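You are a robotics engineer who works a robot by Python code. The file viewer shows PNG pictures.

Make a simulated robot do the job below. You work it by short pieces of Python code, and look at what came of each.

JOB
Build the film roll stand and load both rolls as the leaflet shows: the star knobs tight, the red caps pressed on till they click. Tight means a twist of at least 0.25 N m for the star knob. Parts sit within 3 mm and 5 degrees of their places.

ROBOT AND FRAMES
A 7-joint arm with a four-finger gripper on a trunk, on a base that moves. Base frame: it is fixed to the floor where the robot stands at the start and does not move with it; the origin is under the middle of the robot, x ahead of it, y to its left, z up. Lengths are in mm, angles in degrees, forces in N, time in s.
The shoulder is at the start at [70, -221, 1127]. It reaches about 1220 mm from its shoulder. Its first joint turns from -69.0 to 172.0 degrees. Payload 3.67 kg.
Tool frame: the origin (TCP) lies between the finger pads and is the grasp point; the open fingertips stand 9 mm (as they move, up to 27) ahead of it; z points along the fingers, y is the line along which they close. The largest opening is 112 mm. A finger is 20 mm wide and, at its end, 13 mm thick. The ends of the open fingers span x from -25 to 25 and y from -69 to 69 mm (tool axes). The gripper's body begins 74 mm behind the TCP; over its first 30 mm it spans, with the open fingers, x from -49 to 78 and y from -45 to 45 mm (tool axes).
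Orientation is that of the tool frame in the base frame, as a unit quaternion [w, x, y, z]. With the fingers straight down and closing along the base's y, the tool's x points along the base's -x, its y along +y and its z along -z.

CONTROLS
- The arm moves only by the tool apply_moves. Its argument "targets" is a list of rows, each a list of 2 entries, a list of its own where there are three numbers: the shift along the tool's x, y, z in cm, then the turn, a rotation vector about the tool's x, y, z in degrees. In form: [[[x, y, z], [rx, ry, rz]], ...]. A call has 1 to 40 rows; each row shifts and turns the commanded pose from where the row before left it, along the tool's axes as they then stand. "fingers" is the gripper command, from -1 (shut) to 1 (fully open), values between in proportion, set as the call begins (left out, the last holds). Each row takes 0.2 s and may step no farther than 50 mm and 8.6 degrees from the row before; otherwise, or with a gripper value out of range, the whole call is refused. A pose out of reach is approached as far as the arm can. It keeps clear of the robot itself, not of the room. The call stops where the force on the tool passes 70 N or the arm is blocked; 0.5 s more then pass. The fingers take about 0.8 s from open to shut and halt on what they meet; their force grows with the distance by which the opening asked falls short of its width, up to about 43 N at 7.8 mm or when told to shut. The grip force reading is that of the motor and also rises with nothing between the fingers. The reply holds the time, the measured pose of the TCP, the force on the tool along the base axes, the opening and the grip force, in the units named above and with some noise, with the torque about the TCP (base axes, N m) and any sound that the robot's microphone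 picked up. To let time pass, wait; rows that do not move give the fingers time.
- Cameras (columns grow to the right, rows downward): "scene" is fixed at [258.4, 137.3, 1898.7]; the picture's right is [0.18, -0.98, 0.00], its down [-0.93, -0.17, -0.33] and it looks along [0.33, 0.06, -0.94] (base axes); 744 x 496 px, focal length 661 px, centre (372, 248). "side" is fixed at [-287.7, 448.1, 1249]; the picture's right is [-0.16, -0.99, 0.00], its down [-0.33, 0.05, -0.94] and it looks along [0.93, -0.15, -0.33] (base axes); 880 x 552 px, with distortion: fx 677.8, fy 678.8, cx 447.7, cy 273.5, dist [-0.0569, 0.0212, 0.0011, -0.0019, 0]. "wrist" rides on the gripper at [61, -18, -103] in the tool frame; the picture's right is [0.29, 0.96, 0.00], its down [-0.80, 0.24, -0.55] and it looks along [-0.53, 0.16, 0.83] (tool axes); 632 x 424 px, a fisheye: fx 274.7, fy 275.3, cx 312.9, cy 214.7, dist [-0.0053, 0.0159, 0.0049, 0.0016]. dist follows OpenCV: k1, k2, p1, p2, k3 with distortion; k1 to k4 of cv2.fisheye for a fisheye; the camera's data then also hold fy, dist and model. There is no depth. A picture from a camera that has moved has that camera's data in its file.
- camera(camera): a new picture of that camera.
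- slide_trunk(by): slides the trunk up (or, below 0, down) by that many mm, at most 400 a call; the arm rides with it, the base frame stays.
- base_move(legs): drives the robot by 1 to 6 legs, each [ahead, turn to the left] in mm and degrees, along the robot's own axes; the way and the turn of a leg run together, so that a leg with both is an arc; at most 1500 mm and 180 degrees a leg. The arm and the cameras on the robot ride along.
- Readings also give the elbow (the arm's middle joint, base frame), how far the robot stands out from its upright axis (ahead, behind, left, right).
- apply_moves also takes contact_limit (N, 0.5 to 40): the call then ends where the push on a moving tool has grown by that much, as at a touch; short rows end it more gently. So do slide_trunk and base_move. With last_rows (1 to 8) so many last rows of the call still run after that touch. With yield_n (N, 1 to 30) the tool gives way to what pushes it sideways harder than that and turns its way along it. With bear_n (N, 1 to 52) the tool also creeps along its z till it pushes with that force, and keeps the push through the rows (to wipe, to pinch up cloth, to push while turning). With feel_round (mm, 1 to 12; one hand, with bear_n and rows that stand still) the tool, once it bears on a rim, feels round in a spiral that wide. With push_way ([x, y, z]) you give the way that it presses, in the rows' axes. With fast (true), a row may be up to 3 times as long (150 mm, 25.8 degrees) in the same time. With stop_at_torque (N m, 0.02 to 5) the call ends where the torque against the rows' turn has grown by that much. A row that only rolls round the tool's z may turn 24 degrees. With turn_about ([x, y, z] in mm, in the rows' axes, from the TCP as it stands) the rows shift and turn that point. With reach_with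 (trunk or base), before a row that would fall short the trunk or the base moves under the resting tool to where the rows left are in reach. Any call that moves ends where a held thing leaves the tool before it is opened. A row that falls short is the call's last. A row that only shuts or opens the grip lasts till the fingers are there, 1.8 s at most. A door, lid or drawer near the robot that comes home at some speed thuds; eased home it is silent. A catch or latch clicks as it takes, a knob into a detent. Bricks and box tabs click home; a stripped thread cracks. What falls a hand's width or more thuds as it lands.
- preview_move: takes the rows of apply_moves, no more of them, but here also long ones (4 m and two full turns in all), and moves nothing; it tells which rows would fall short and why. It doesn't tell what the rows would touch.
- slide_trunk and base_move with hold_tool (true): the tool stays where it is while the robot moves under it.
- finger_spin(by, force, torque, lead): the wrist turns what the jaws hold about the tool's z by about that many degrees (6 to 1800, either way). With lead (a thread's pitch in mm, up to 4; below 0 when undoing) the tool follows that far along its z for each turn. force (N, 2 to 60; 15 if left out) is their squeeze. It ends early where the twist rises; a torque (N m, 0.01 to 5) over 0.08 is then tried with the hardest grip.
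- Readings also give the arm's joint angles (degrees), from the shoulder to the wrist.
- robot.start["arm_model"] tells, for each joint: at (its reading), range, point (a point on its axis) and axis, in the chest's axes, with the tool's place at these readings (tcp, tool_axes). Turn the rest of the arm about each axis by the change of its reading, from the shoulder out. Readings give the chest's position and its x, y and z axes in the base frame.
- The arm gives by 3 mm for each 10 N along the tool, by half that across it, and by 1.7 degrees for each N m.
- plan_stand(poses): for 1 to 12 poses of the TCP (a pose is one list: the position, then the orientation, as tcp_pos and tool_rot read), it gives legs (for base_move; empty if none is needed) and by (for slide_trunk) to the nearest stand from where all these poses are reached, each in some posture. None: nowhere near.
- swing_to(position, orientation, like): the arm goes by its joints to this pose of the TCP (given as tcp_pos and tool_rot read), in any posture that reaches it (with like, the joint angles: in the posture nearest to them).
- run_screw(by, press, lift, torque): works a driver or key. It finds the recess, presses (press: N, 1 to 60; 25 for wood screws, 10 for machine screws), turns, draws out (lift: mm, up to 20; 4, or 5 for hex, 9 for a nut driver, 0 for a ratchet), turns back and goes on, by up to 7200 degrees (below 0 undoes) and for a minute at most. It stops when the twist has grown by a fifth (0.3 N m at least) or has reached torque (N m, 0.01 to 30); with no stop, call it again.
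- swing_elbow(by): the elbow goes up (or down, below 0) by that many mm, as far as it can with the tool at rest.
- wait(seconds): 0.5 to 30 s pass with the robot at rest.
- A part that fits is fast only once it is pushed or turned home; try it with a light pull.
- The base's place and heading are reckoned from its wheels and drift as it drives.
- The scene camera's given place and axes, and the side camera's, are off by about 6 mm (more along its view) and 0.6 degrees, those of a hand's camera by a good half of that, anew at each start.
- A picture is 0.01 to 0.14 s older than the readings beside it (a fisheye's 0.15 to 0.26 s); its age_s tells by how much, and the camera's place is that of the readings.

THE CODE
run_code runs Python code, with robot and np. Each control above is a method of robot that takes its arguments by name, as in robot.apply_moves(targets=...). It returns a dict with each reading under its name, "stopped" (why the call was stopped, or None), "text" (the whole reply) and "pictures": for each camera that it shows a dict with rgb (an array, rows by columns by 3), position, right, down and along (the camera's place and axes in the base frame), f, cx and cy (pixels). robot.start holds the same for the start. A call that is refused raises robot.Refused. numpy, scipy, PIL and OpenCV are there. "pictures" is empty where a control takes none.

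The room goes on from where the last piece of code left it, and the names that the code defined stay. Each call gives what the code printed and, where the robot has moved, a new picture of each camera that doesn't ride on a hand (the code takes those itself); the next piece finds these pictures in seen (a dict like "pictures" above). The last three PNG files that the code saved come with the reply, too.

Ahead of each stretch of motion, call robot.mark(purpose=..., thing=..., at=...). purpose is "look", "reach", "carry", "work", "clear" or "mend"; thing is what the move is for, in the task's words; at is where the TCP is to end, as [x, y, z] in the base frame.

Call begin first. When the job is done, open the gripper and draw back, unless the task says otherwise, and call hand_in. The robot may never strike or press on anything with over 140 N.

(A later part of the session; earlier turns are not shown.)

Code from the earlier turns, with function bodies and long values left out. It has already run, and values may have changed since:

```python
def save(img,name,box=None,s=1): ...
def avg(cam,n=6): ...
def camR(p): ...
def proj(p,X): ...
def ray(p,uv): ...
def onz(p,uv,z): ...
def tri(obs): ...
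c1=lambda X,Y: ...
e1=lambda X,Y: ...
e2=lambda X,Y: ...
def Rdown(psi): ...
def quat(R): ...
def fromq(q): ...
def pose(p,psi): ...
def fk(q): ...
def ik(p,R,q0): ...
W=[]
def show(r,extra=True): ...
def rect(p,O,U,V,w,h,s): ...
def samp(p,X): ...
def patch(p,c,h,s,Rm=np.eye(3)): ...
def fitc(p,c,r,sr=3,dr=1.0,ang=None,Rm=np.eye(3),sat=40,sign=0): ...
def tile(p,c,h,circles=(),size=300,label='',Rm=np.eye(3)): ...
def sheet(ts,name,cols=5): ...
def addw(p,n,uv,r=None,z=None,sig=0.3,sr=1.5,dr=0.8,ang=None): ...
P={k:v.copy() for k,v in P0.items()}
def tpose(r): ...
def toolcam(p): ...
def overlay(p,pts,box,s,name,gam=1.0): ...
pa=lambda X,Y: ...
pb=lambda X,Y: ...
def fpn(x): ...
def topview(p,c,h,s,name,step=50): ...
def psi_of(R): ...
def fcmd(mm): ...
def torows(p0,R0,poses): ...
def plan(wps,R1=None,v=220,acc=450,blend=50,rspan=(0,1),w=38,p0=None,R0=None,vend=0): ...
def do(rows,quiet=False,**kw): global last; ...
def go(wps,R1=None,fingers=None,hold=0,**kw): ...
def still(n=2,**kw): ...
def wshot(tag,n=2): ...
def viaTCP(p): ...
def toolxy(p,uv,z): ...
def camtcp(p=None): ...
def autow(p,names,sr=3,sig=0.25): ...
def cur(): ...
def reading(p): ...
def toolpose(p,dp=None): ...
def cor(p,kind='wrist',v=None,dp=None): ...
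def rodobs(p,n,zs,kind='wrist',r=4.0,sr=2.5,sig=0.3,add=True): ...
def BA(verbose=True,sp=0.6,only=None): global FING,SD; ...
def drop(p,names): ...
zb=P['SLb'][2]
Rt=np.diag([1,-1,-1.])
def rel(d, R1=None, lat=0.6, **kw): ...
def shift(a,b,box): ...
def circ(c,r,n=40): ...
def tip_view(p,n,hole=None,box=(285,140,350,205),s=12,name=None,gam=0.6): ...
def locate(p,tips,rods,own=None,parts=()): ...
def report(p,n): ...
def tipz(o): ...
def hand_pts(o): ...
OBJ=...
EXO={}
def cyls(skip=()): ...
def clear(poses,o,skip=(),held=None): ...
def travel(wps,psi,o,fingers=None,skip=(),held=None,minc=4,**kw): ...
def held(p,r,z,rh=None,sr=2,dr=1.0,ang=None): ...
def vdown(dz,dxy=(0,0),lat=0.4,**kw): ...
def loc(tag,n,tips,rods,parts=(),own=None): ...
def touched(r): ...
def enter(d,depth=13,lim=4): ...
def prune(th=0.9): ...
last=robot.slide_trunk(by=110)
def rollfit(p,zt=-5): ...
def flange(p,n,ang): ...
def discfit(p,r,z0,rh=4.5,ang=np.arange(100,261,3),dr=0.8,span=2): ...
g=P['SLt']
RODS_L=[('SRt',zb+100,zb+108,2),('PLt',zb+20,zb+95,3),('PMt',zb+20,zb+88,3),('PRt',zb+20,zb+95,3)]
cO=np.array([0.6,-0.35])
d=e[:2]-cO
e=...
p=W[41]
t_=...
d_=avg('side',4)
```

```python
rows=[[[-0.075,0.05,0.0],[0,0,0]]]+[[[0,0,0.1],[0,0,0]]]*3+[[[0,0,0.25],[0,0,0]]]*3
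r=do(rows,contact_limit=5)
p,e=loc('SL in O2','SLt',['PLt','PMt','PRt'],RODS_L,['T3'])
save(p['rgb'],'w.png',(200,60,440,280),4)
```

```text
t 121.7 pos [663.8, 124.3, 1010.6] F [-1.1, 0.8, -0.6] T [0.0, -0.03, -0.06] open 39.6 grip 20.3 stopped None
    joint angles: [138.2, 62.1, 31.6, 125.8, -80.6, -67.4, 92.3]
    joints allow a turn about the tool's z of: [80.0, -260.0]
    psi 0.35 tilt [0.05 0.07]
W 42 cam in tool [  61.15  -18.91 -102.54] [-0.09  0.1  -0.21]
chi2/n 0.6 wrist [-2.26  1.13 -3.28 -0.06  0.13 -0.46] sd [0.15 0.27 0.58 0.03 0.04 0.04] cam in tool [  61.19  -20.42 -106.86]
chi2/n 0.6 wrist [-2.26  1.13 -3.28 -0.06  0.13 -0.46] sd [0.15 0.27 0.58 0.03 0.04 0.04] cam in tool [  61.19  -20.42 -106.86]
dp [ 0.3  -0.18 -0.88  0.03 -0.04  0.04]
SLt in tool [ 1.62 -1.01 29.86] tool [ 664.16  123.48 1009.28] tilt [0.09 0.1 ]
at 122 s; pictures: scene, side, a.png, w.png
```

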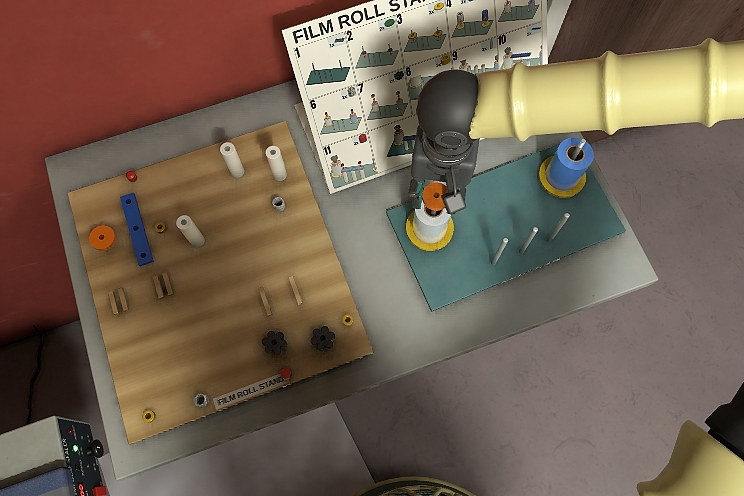

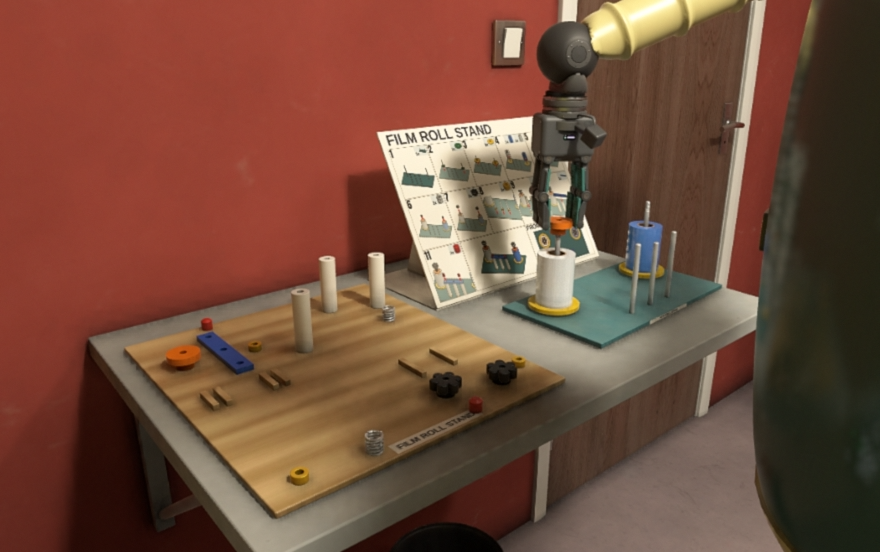

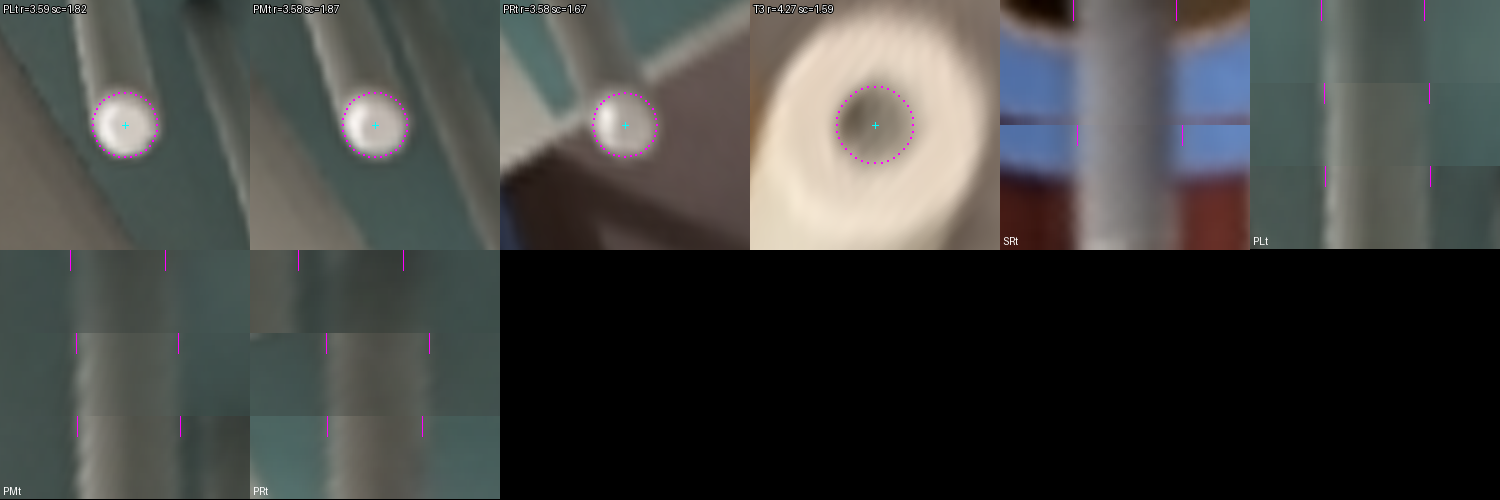

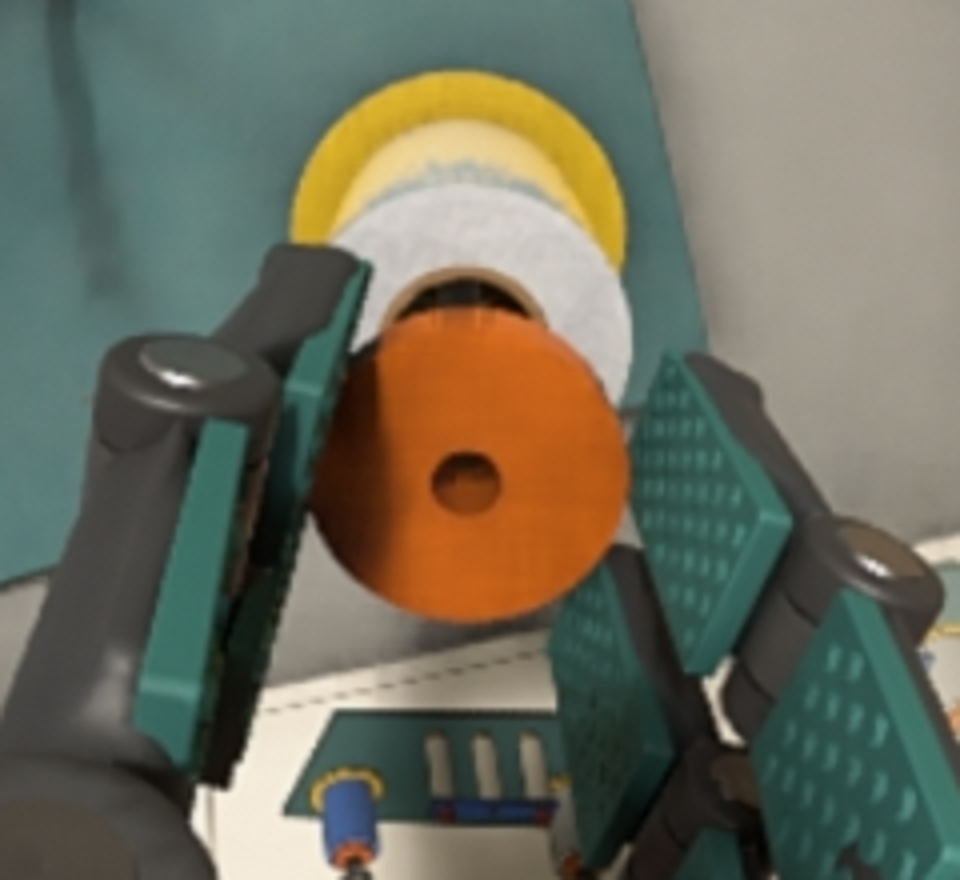

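```python
vdown(26,(0.4,-0.2),v=70,acc=250)
r=do([[[0,0,0.25],[0,0,0]]]*5+[[[0,0,0.15],[0,0,0]]]*5,contact_limit=6); print(cur()[0])
p=wshot('O on SL'); save(p['rgb'],'w.png',(200,60,440,280),4)
d_=avg('side',4); save(d_['rgb'],'d.png',(525,205,595,285),12)
```

```text
t 122.7 pos [663.4, 121.9, 984.5] F [-0.5, -0.4, -1.4] T [0.03, 0.0, 0.0] open 39.6 grip 20.7 stopped None
    joint angles: [136.2, 61.6, 30.4, 125.7, -82.7, -64.7, 93.0]
    joints allow a turn about the tool's z of: [80.0, -260.0]
    psi 0.4 tilt [0.1  0.13]
t 125.5 pos [664.4, 122.6, 966.4] F [0.2, 0.5, 0.9] T [0.0, 0.03, -0.01] open 39.6 grip 20.4 stopped stopped in row 10: the force on the tool changed by as much as was asked; the commanded pose now lies on the row's line, as far along as the tool got
    joint angles: [134.4, 61.2, 30.1, 125.5, -84.1, -63.2, 93.6]
    joints allow a turn about the tool's z of: [80.0, -260.0]
    stopped in row 10: the force on the tool changed by as much as was asked; the commanded pose now lies on the row's line, as far along as the tool got
    psi 0.42 tilt [0.08 0.13]
[664.38 121.97 966.76]
W 43 cam in tool [  61.36  -19.2  -104.04] [ 0.02  0.16 -0.08]
at 125 s; pictures: scene, side, w.png, d.png
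```

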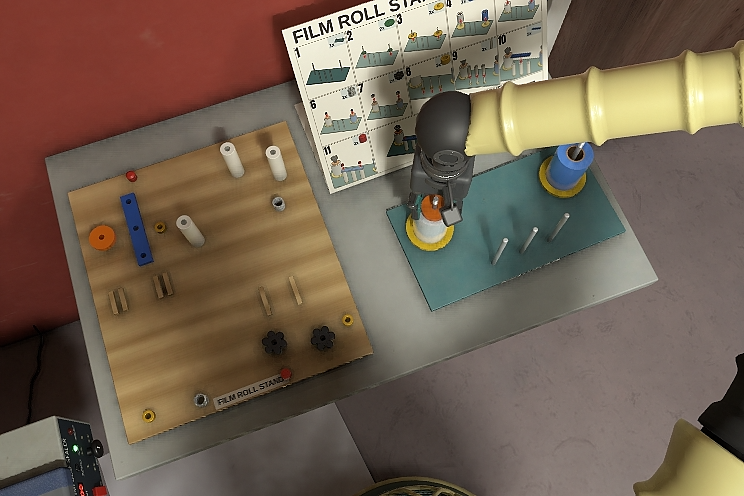

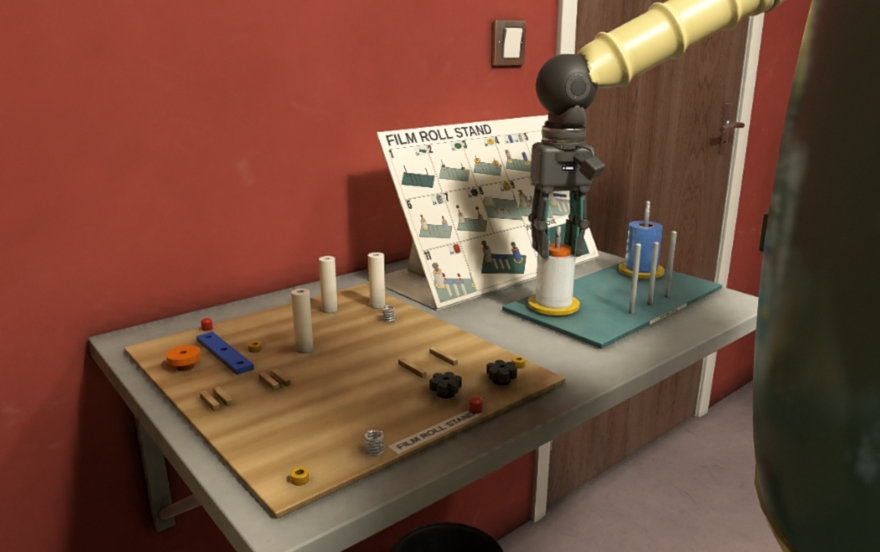

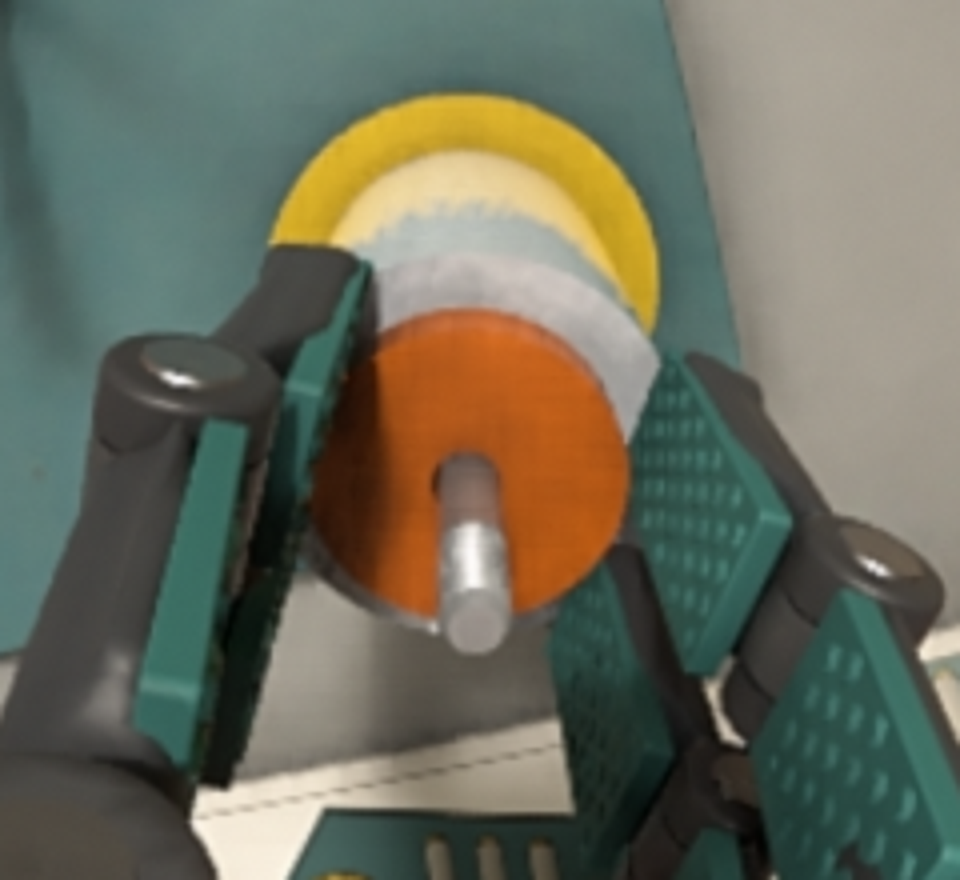

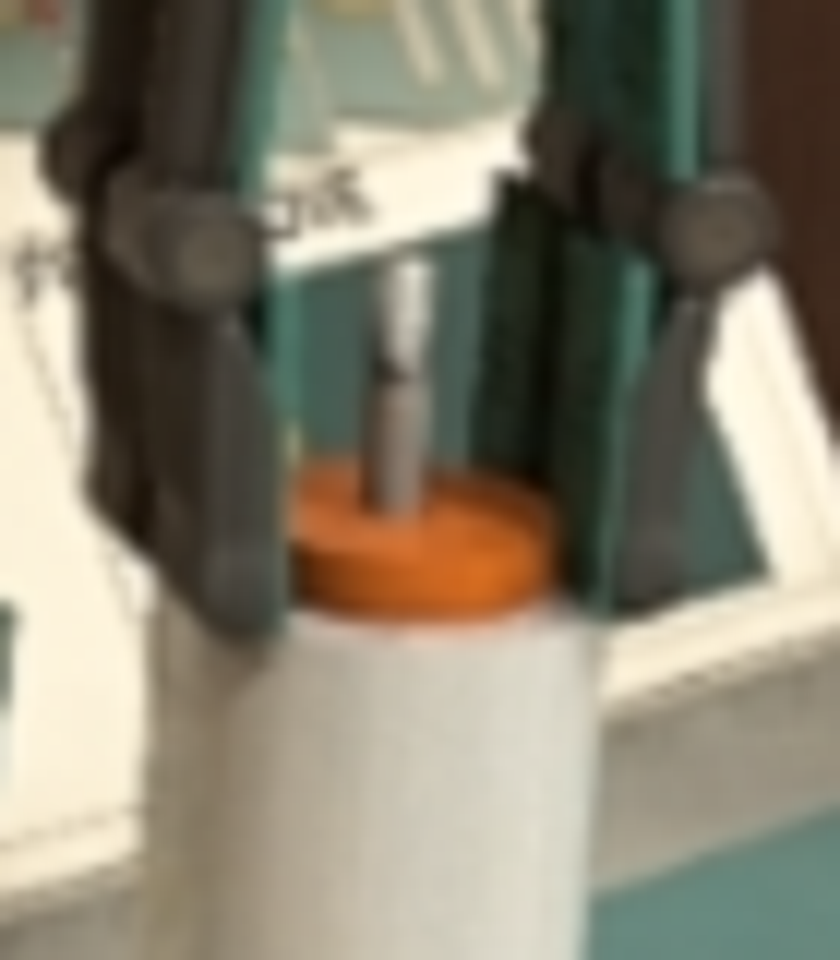

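```python
robot.mark(purpose='clear',thing='orange disc',at=[663,122,1020])
still(1,fingers=fcmd(54))
g=P['O1']; t_,R_=cur(); print(g)
robot.mark(purpose='reach',thing='orange disc',at=[float(g[0]),float(g[1]),887])
if travel([[t_[0],t_[1],1040],[g[0],g[1],1020],[g[0],g[1],915]],30,54,blend=[30,55],rspan=(0.15,0.8),skip=['rollL']):
    p=wshot('over O1'); save(p['rgb'],'w.png',s=2); print(last['elbow'])
    ts=autow(p,['O1','B1','B2','B3','C1'],sr=3)
    BA(only=1,sp=1.0); e=report(p,'O1'); sheet(ts,'a.png',6)
```

```text
t 126.1 pos [664.2, 122.5, 966.5] F [-1.3, -0.4, -0.6] T [0.01, -0.03, 0.02] open 53.3 grip 0.0 stopped None
    mean force: [0.05, 0.1, 0.54]
    joint angles: [134.5, 61.2, 30.1, 125.5, -84.0, -63.2, 93.6]
    joints allow a turn about the tool's z of: [80.0, -260.0]
    psi 0.41 tilt [0.07 0.19]
[545.77 655.44 867.26]
clear [('SLt', 21.4), ('O1', 24.0), ('B2', 36.5), ('B3', 39.2), ('B1', 41.0)]
t 130.9 pos [547.8, 656.4, 913.4] F [0.1, 0.0, -0.1] T [-0.05, 0.03, 0.01] open 53.3 grip 0.1 stopped None
    joint angles: [103.1, 3.7, 55.1, 71.3, -64.2, -63.8, 69.7]
    joints allow a turn about the tool's z of: [130.0, -240.0]
    psi 29.49 tilt [ 0.05 -0.16]
W 44 cam in tool [  62.15  -17.86 -103.73] [-0.1  -0.01  0.11]
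[585.0, 219.7, 1332.7]
chi2/n 0.77 wrist [-2.26  1.13 -3.27 -0.07  0.13 -0.47] sd [0.15 0.27 0.58 0.03 0.04 0.04] cam in tool [  61.18  -20.42 -106.84]
wrist SR released [-1.51  0.7   0.    0.   -0.01 -0.01] [] []
O1 in tool [ 1.1   0.54 46.56] tool [547.05 655.9  913.62] tilt [ 0.05 -0.16]
at 131 s; pictures: scene, side, w.png, a.png
```

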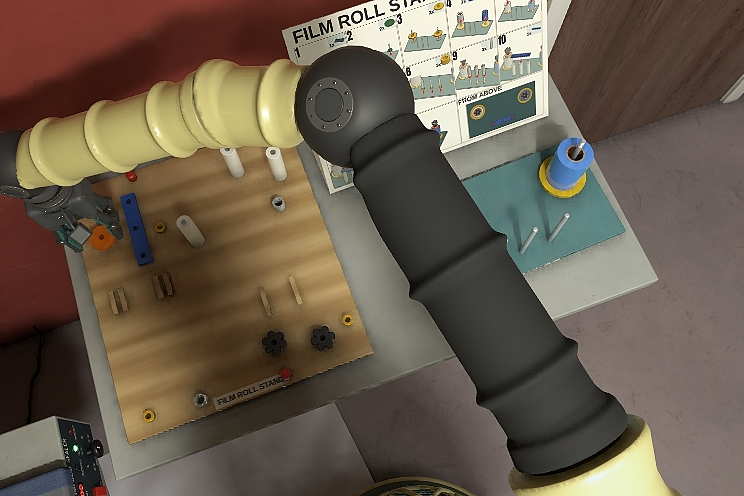

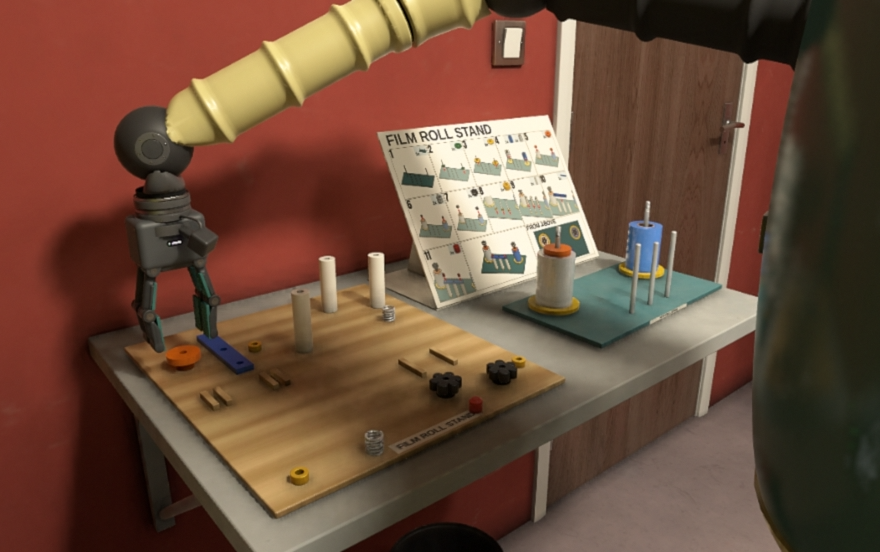

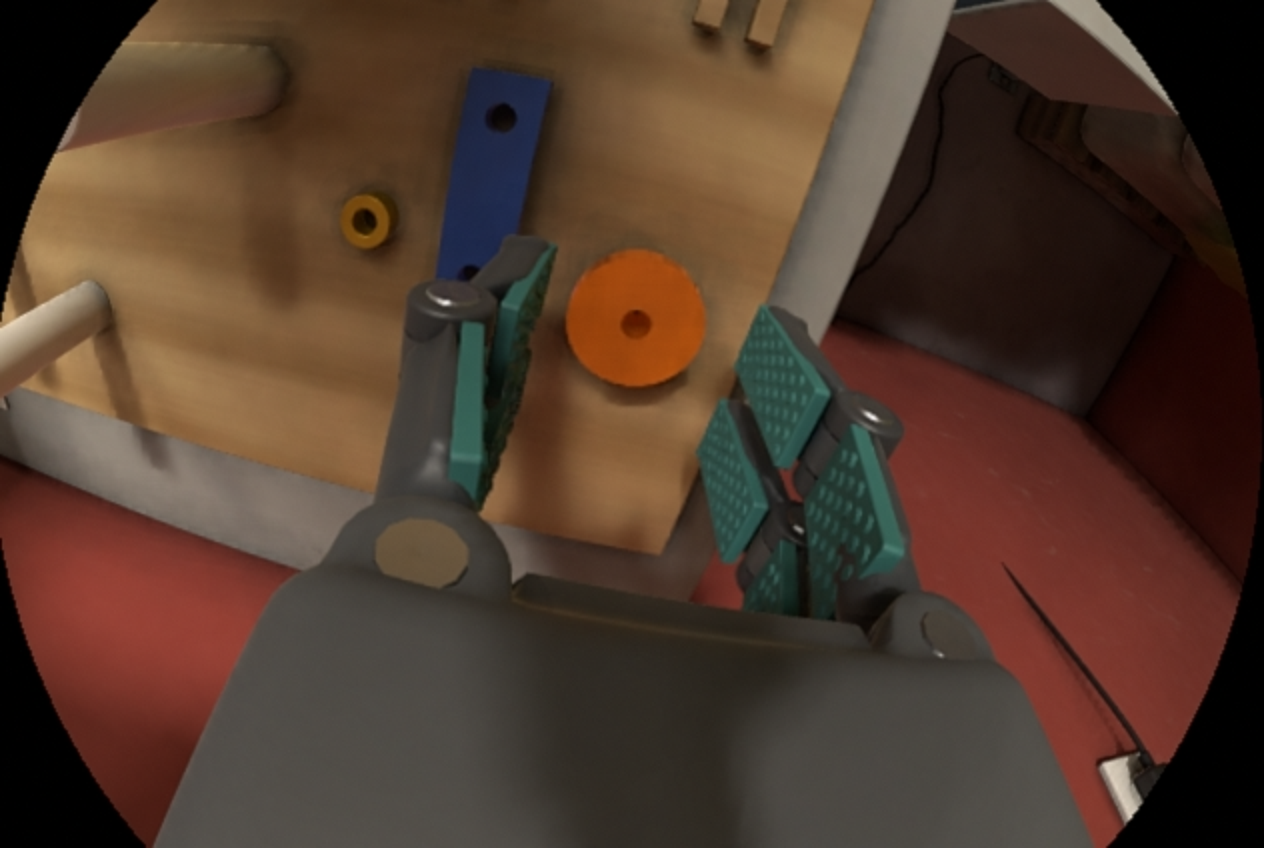

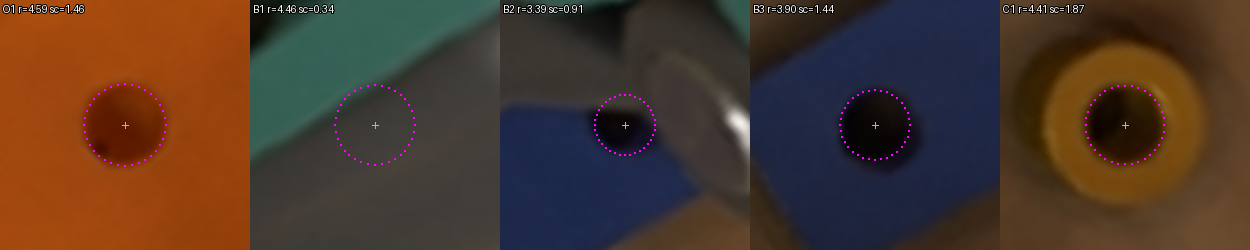

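```python
drop(p,['B1','B2','B3']); addw(p,'wBL',np.array((660,553))/2-0.5,sig=0.6); BA(False,sp=1.0); e=report(p,'O1')
rel([e[0],e[1],e[2]-20.0],v=90,acc=250,lat=0.8)
still(2,fingers=fcmd(34))
p=wshot('O1 gripped')
if 38<last['opening']<42:
    OBJ.pop('O1',None); g=P['SRt']; t_,R_=cur()
    robot.mark(purpose='carry',thing='orange disc',at=[float(g[0]),float(g[1]),967])
    RODS_R=[('SLt',zb+106,zb+110,2),('PLt',zb+20,zb+90,3),('PMt',zb+35,zb+70,3),('PRt',zb+35,zb+85,3)]
    if travel([[t_[0],t_[1],1020],[660,200,1075],[g[0],g[1],1090],[g[0],g[1],1042]],25,40,held=(21,40),blend=[60,150,28]):
        p,e=loc('over SR O','SRt',['PLt','PMt','PRt'],RODS_R+[('SRt',915,932,2)],own='SRt')
        save(p['rgb'],'w.png',s=2); discfit(p,21,20.5,ang=np.arange(90,270,3),span=1).save('b.png')
```

```text
chi2/n 0.59 wrist [-2.26  1.13 -3.3  -0.06  0.13 -0.47] sd [0.15 0.27 0.58 0.03 0.04 0.04] cam in tool [  61.19  -20.42 -106.87]
O1 in tool [ 1.16  0.59 46.05] tool [547.07 655.73 913.3 ] tilt [ 0.04 -0.16]
t 132.1 pos [545.4, 656.7, 886.3] F [-0.4, -0.2, 0.0] T [-0.01, -0.03, 0.0] open 53.3 grip 0.0 stopped None
    joint angles: [101.4, 3.2, 54.4, 70.5, -65.0, -62.5, 69.8]
    joints allow a turn about the tool's z of: [140.0, -240.0]
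    psi 29.49 tilt [ 0.03 -0.14]
t 132.9 pos [544.9, 657.7, 887.3] F [-0.8, -0.7, 0.7] T [0.0, 0.01, 0.01] open 39.9 grip 25.3 stopped None
    mean force: [-0.14, -0.11, 0.24]
    joint angles: [101.4, 3.2, 54.5, 70.4, -65.0, -62.6, 69.2]
    joints allow a turn about the tool's z of: [140.0, -240.0]
    psi 29.97 tilt [ 0.04 -0.2 ]
W 45 cam in tool [  59.32  -18.71 -101.97] [ 0.06 -0.02  0.13]
clear [('B2', 13.6), ('B3', 22.7), ('SRt', 23.0), ('B1', 24.3), ('C1', 53.6)]
t 138.9 pos [796.2, -90.0, 1042.9] F [0.4, -0.6, -1.1] T [0.0, 0.01, 0.02] open 39.9 grip 25.1 stopped None
    joint angles: [146.9, 95.4, 39.7, 115.4, -91.4, -97.9, 39.2]
    joints allow a turn about the tool's z of: [130.0, -210.0]
    psi 24.77 tilt [-0.13 -0.22]
W 46 cam in tool [  60.94  -17.58 -103.07] [ 0.1  -0.1   0.12]
chi2/n 0.6 wrist [-2.25  1.15 -3.28 -0.07  0.14 -0.47] sd [0.15 0.27 0.58 0.03 0.04 0.04] cam in tool [  61.18  -20.41 -106.86]
chi2/n 0.6 wrist [-2.25  1.15 -3.28 -0.07  0.14 -0.47] sd [0.15 0.27 0.58 0.03 0.04 0.04] cam in tool [  61.17  -20.41 -106.86]
dp [-0.88  1.58 -0.14 -0.04 -0.   -0.01]
SRt in tool [-3.39 -0.32 63.58] tool [ 795.1   -88.12 1042.5 ] tilt [-0.13 -0.26]
rim [ 0.45  0.59 19.5 ] 20.83 hole [ 0.53  0.47 19.5 ] 4.5 1.66
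rim [-0.09  0.76 20.5 ] 20.95 hole [ 0.06  0.63 20.5 ] 4.53 1.66
rim [-0.56  0.94 21.5 ] 21.14 hole [-0.43  0.79 21.5 ] 4.56 1.66
at 139 s; pictures: scene, side, a.png, w.png, b.png
```

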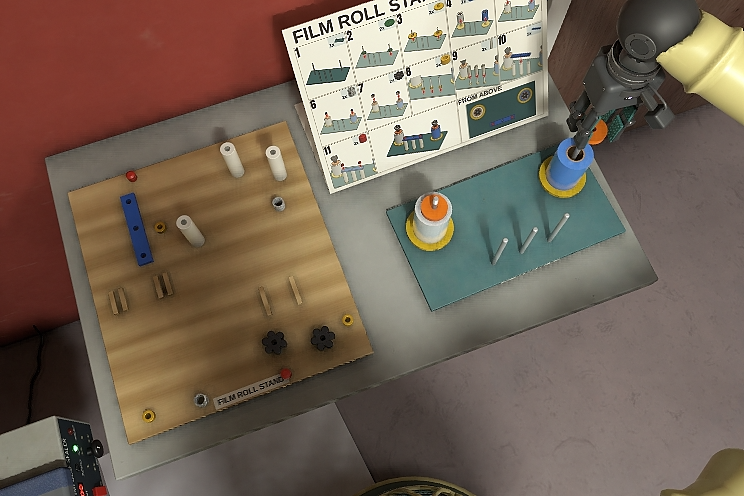

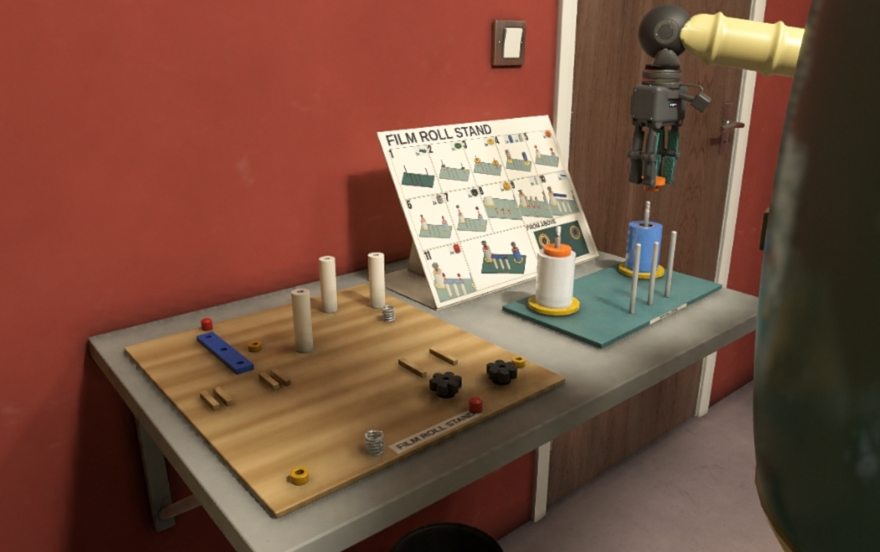

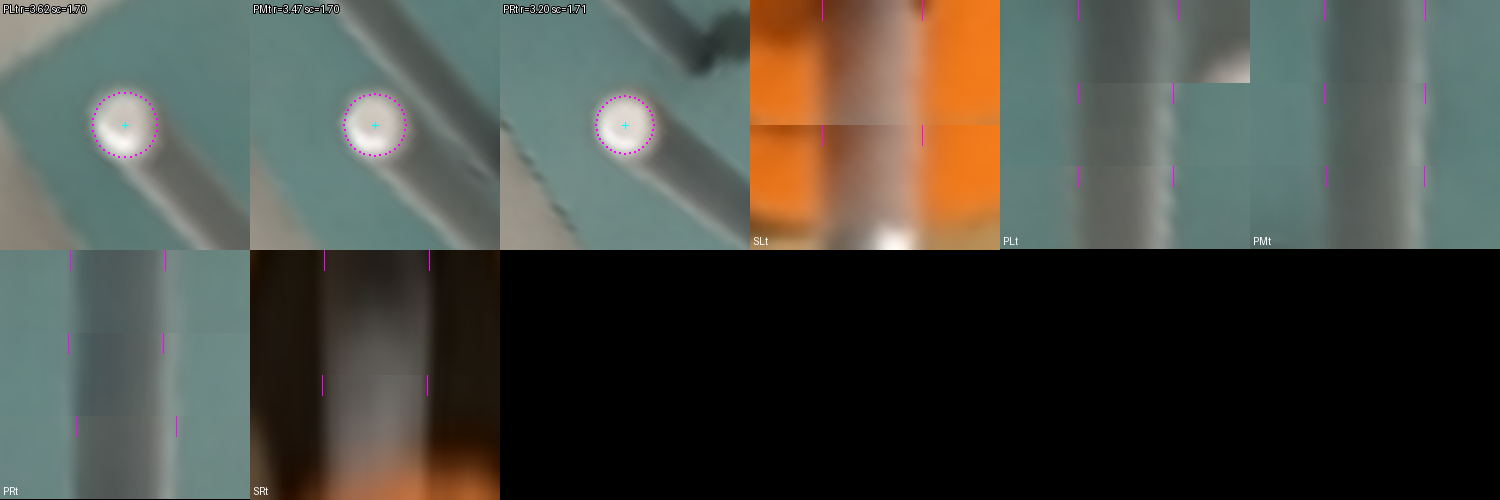

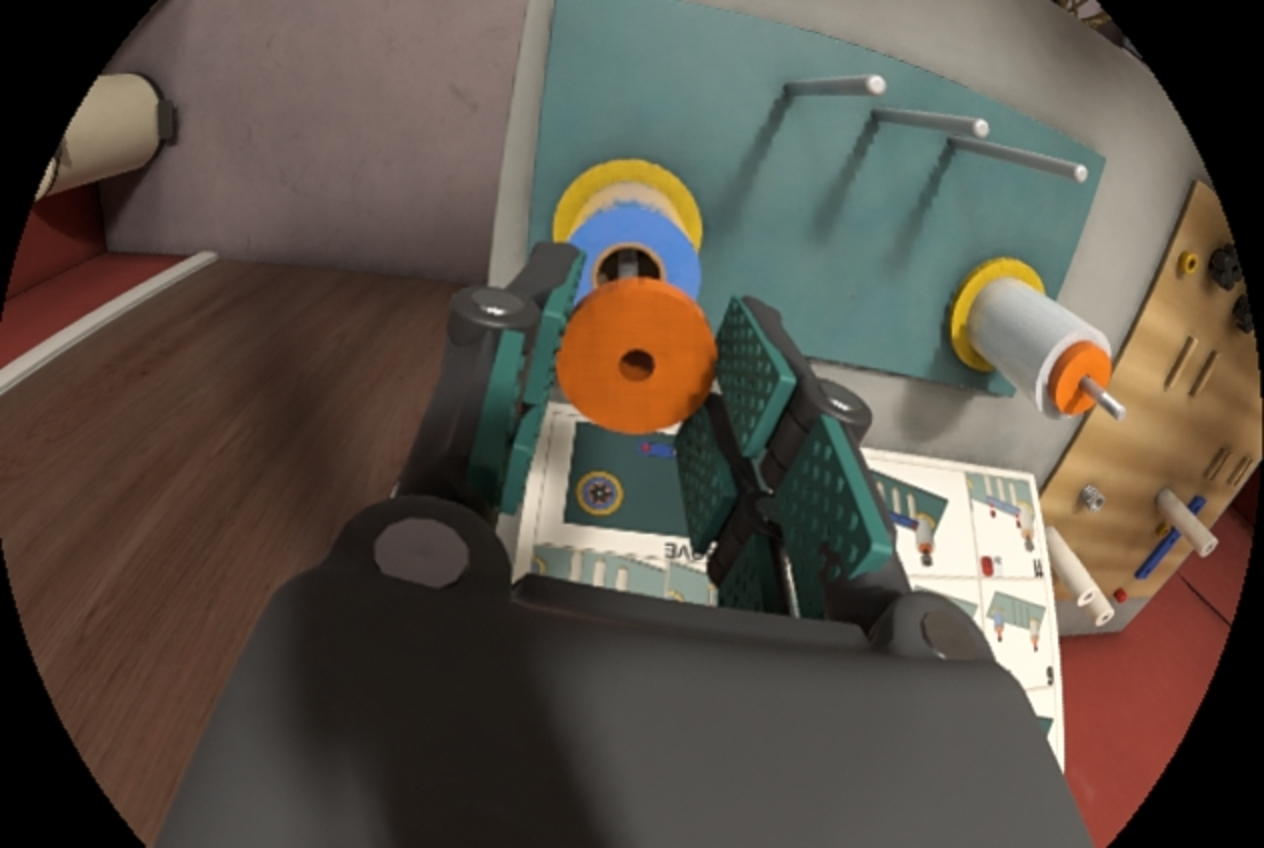

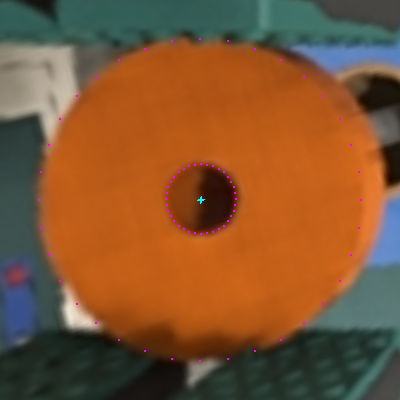

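```python
cO=np.array([0.3,0.7])
rel([e[0]-cO[0],e[1]-cO[1],e[2]-44.5],v=50,acc=200,lat=0.85)
p,e=loc('SR tip O','SRt',['PLt','PMt','PRt'],RODS_R+[('SRt',908,916,2)],own='SRt')
d=e[:2]-cO
if np.linalg.norm(d)<2.2:
    r=enter(d*0.85,14,5)
    p,e=loc('SR in O','SRt',['PLt','PMt','PRt'],RODS_R)
    save(p['rgb'],'w.png',(200,60,440,280),4)
```

```text
t 140.6 pos [798.6, -88.8, 1024.1] F [0.2, -1.0, 0.3] T [0.01, 0.0, 0.0] open 39.9 grip 24.6 stopped None
    joint angles: [145.8, 95.4, 38.5, 115.2, -92.4, -95.9, 38.8]
    joints allow a turn about the tool's z of: [130.0, -210.0]
    psi 24.74 tilt [-0.01 -0.3 ]
W 47 cam in tool [  60.95  -17.47 -102.71] [0.09 0.1  0.06]
chi2/n 0.6 wrist [-2.24  1.16 -3.28 -0.07  0.14 -0.46] sd [0.15 0.27 0.58 0.03 0.04 0.04] cam in tool [  61.17  -20.4  -106.87]
chi2/n 0.59 wrist [-2.24  1.15 -3.29 -0.07  0.14 -0.46] sd [0.15 0.27 0.58 0.03 0.04 0.04] cam in tool [  61.18  -20.4  -106.87]
dp [ 0.17 -0.54 -2.09 -0.02  0.    0.02]
SRt in tool [-0.31  1.98 42.65] tool [ 798.7   -88.95 1021.67] tilt [-0.02 -0.32]
t 142.4 pos [798.9, -86.9, 1009.8] F [0.5, -1.1, -1.0] T [-0.05, -0.05, 0.01] open 39.9 grip 25.3 stopped None
    joint angles: [145.0, 95.0, 37.4, 115.1, -92.8, -94.0, 39.0]
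    joints allow a turn about the tool's z of: [130.0, -210.0]
    psi 24.77 tilt [-0.01 -0.31]
W 48 cam in tool [  60.63  -17.96 -104.11] [0.07 0.09 0.13]
chi2/n 0.6 wrist [-2.24  1.17 -3.28 -0.08  0.14 -0.46] sd [0.15 0.27 0.58 0.03 0.04 0.04] cam in tool [  61.16  -20.4  -106.87]
chi2/n 0.6 wrist [-2.24  1.17 -3.28 -0.08  0.14 -0.46] sd [0.15 0.27 0.58 0.03 0.04 0.04] cam in tool [  61.16  -20.4  -106.87]
dp [-0.49 -0.2   0.36 -0.03  0.02 -0.03]
SRt in tool [ 0.42 -0.02 31.53] tool [ 798.57  -86.85 1010.52] tilt [-0.03 -0.33]
at 142 s; pictures: scene, side, a.png, w.png
```

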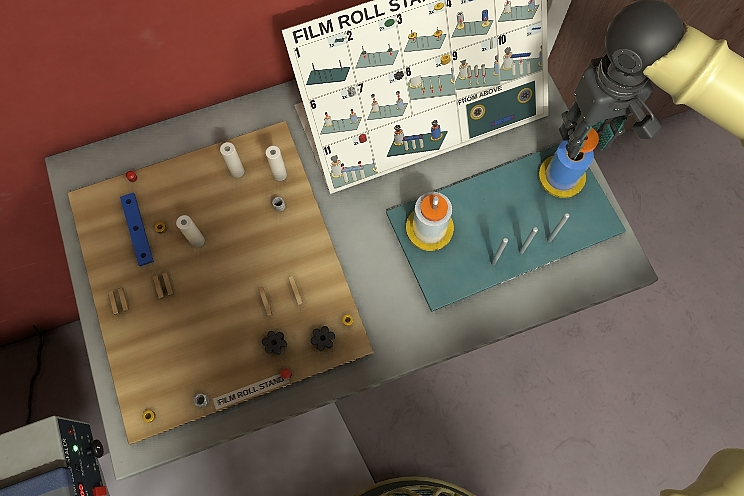

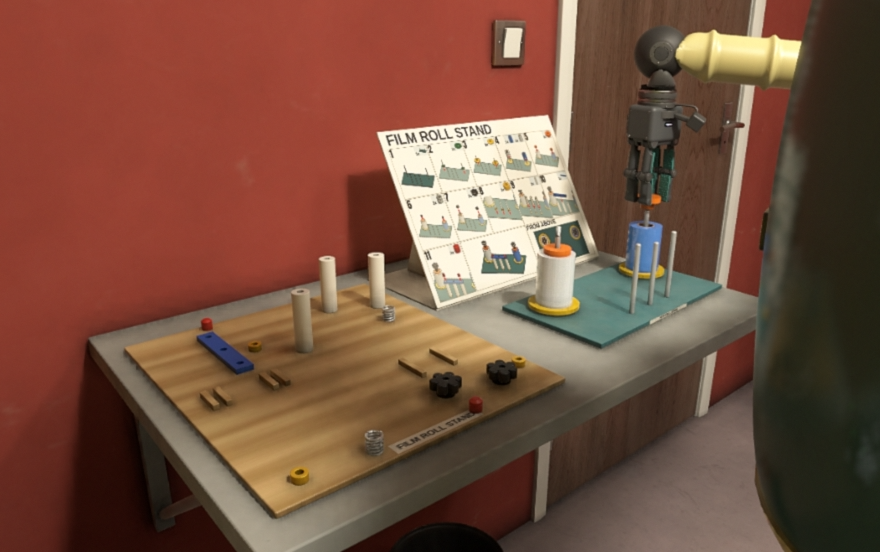

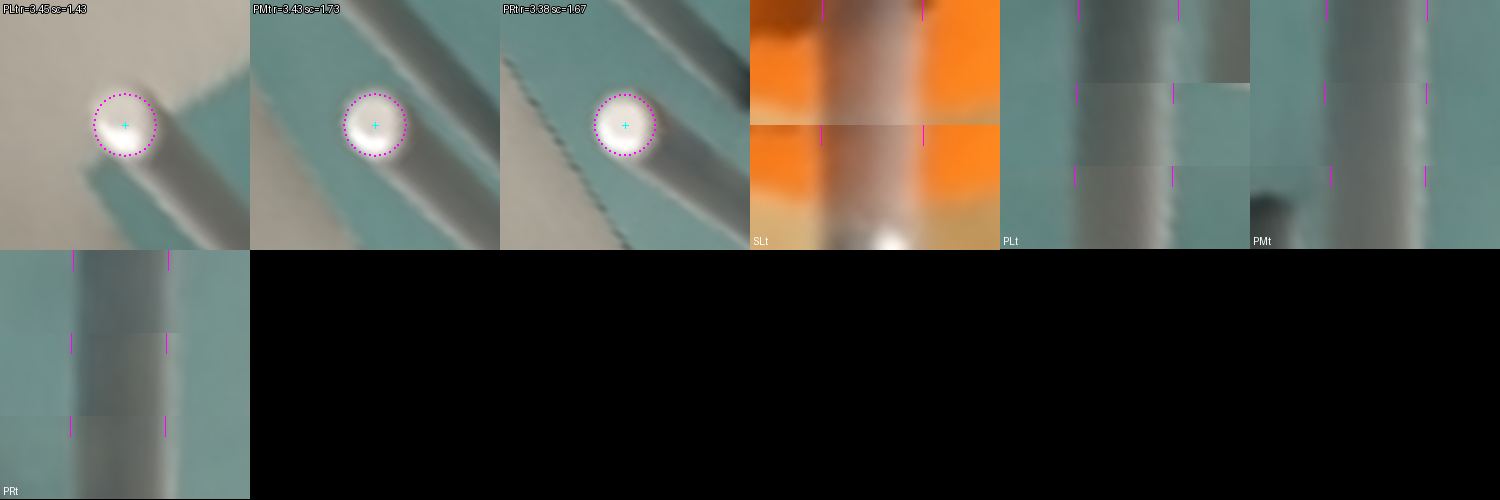

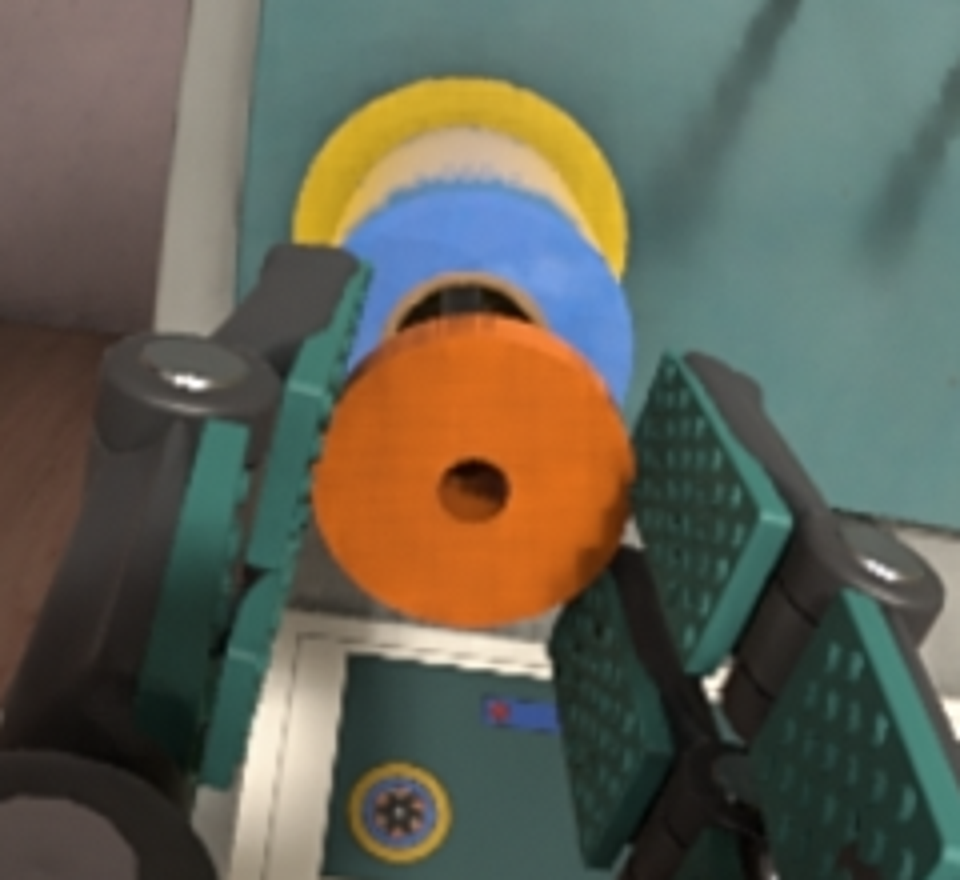

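```python
vdown(29,(0.0,-0.4),v=70,acc=250)
r=do([[[0,0,0.25],[0,0,0]]]*5+[[[0,0,0.15],[0,0,0]]]*5,contact_limit=6); print(cur()[0])
d_=avg('side',4); save(d_['rgb'],'d.png',(615,175,685,255),10)
if cur()[0][2]<968.5:
    robot.mark(purpose='clear',thing='orange disc',at=[798,-87,1020])
    still(1,fingers=fcmd(48))
    EXO['discL']=(P['SLt'][:2].copy(),21,947); EXO['discR']=(P['SRt'][:2].copy(),21,947)
    g=P['Sp1']; t_,R_=cur(); print(g)
    robot.mark(purpose='reach',thing='spring',at=[float(g[0]),float(g[1]),880])
    if travel([[t_[0],t_[1],1045],[675,200,1040],[g[0],g[1],1020],[g[0],g[1],913]],15,48,blend=[32,100,55],skip=['rollR','discR']):
        p=wshot('over Sp1'); save(p['rgb'],'w.png',s=2); print(last['elbow'])
        sheet([tile(cor(p),P['Sp1'],16,[(P['Sp1'],9)],500)],'a.png')
```

```text
t 143.6 pos [798.4, -87.3, 980.7] F [1.4, -0.4, 0.0] T [-0.04, -0.05, -0.04] open 39.9 grip 25.0 stopped None
    joint angles: [143.4, 95.1, 35.6, 115.1, -94.3, -90.9, 39.0]
    joints allow a turn about the tool's z of: [130.0, -210.0]
    psi 24.72 tilt [-0.04 -0.31]
t 146.0 pos [798.3, -86.9, 966.7] F [2.0, -0.3, 1.8] T [0.04, -0.07, -0.02] open 39.9 grip 25.2 stopped stopped in row 9: the force on the tool changed by as much as was asked; the commanded pose now lies on the row's line, as far along as the tool got
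    joint angles: [142.6, 95.1, 34.7, 114.9, -95.0, -89.2, 39.0]
    joints allow a turn about the tool's z of: [130.0, -210.0]
    stopped in row 9: the force on the tool changed by as much as was asked; the commanded pose now lies on the row's line, as far along as the tool got
    psi 24.82 tilt [ 0.15 -0.03]
[798.77 -86.86 966.85]
t 147.4 pos [799.4, -87.5, 966.4] F [1.2, 0.0, 1.0] T [0.0, 0.0, -0.01] open 47.4 grip 0.1 stopped None
    mean force: [0.2, -0.23, 0.66]
    joint angles: [142.5, 95.1, 34.7, 114.8, -95.0, -89.2, 38.9]
    joints allow a turn about the tool's z of: [130.0, -210.0]
    psi 24.81 tilt [ 0.06 -0.07]
[659.07 382.18 865.25]
clear [('SRt', 19.4), ('Sp1', 27.2), ('T3', 27.9), ('SLt', 37.4), ('T2', 41.0)]
t 151.6 pos [658.5, 383.3, 914.7] F [-1.0, 0.2, -0.3] T [-0.01, 0.02, 0.01] open 47.4 grip 0.2 stopped None
    joint angles: [112.6, 32.6, 46.5, 102.1, -75.0, -57.2, 84.2]
    joints allow a turn about the tool's z of: [160.0, -250.0]
    psi 15.34 tilt [-0.19 -0.1 ]
W 49 cam in tool [  62.53  -17.99 -101.86] [-0.15  0.03 -0.13]
[688.4, -28.6, 1390.6]
at 152 s; pictures: scene, side, d.png, w.png, a.png
```

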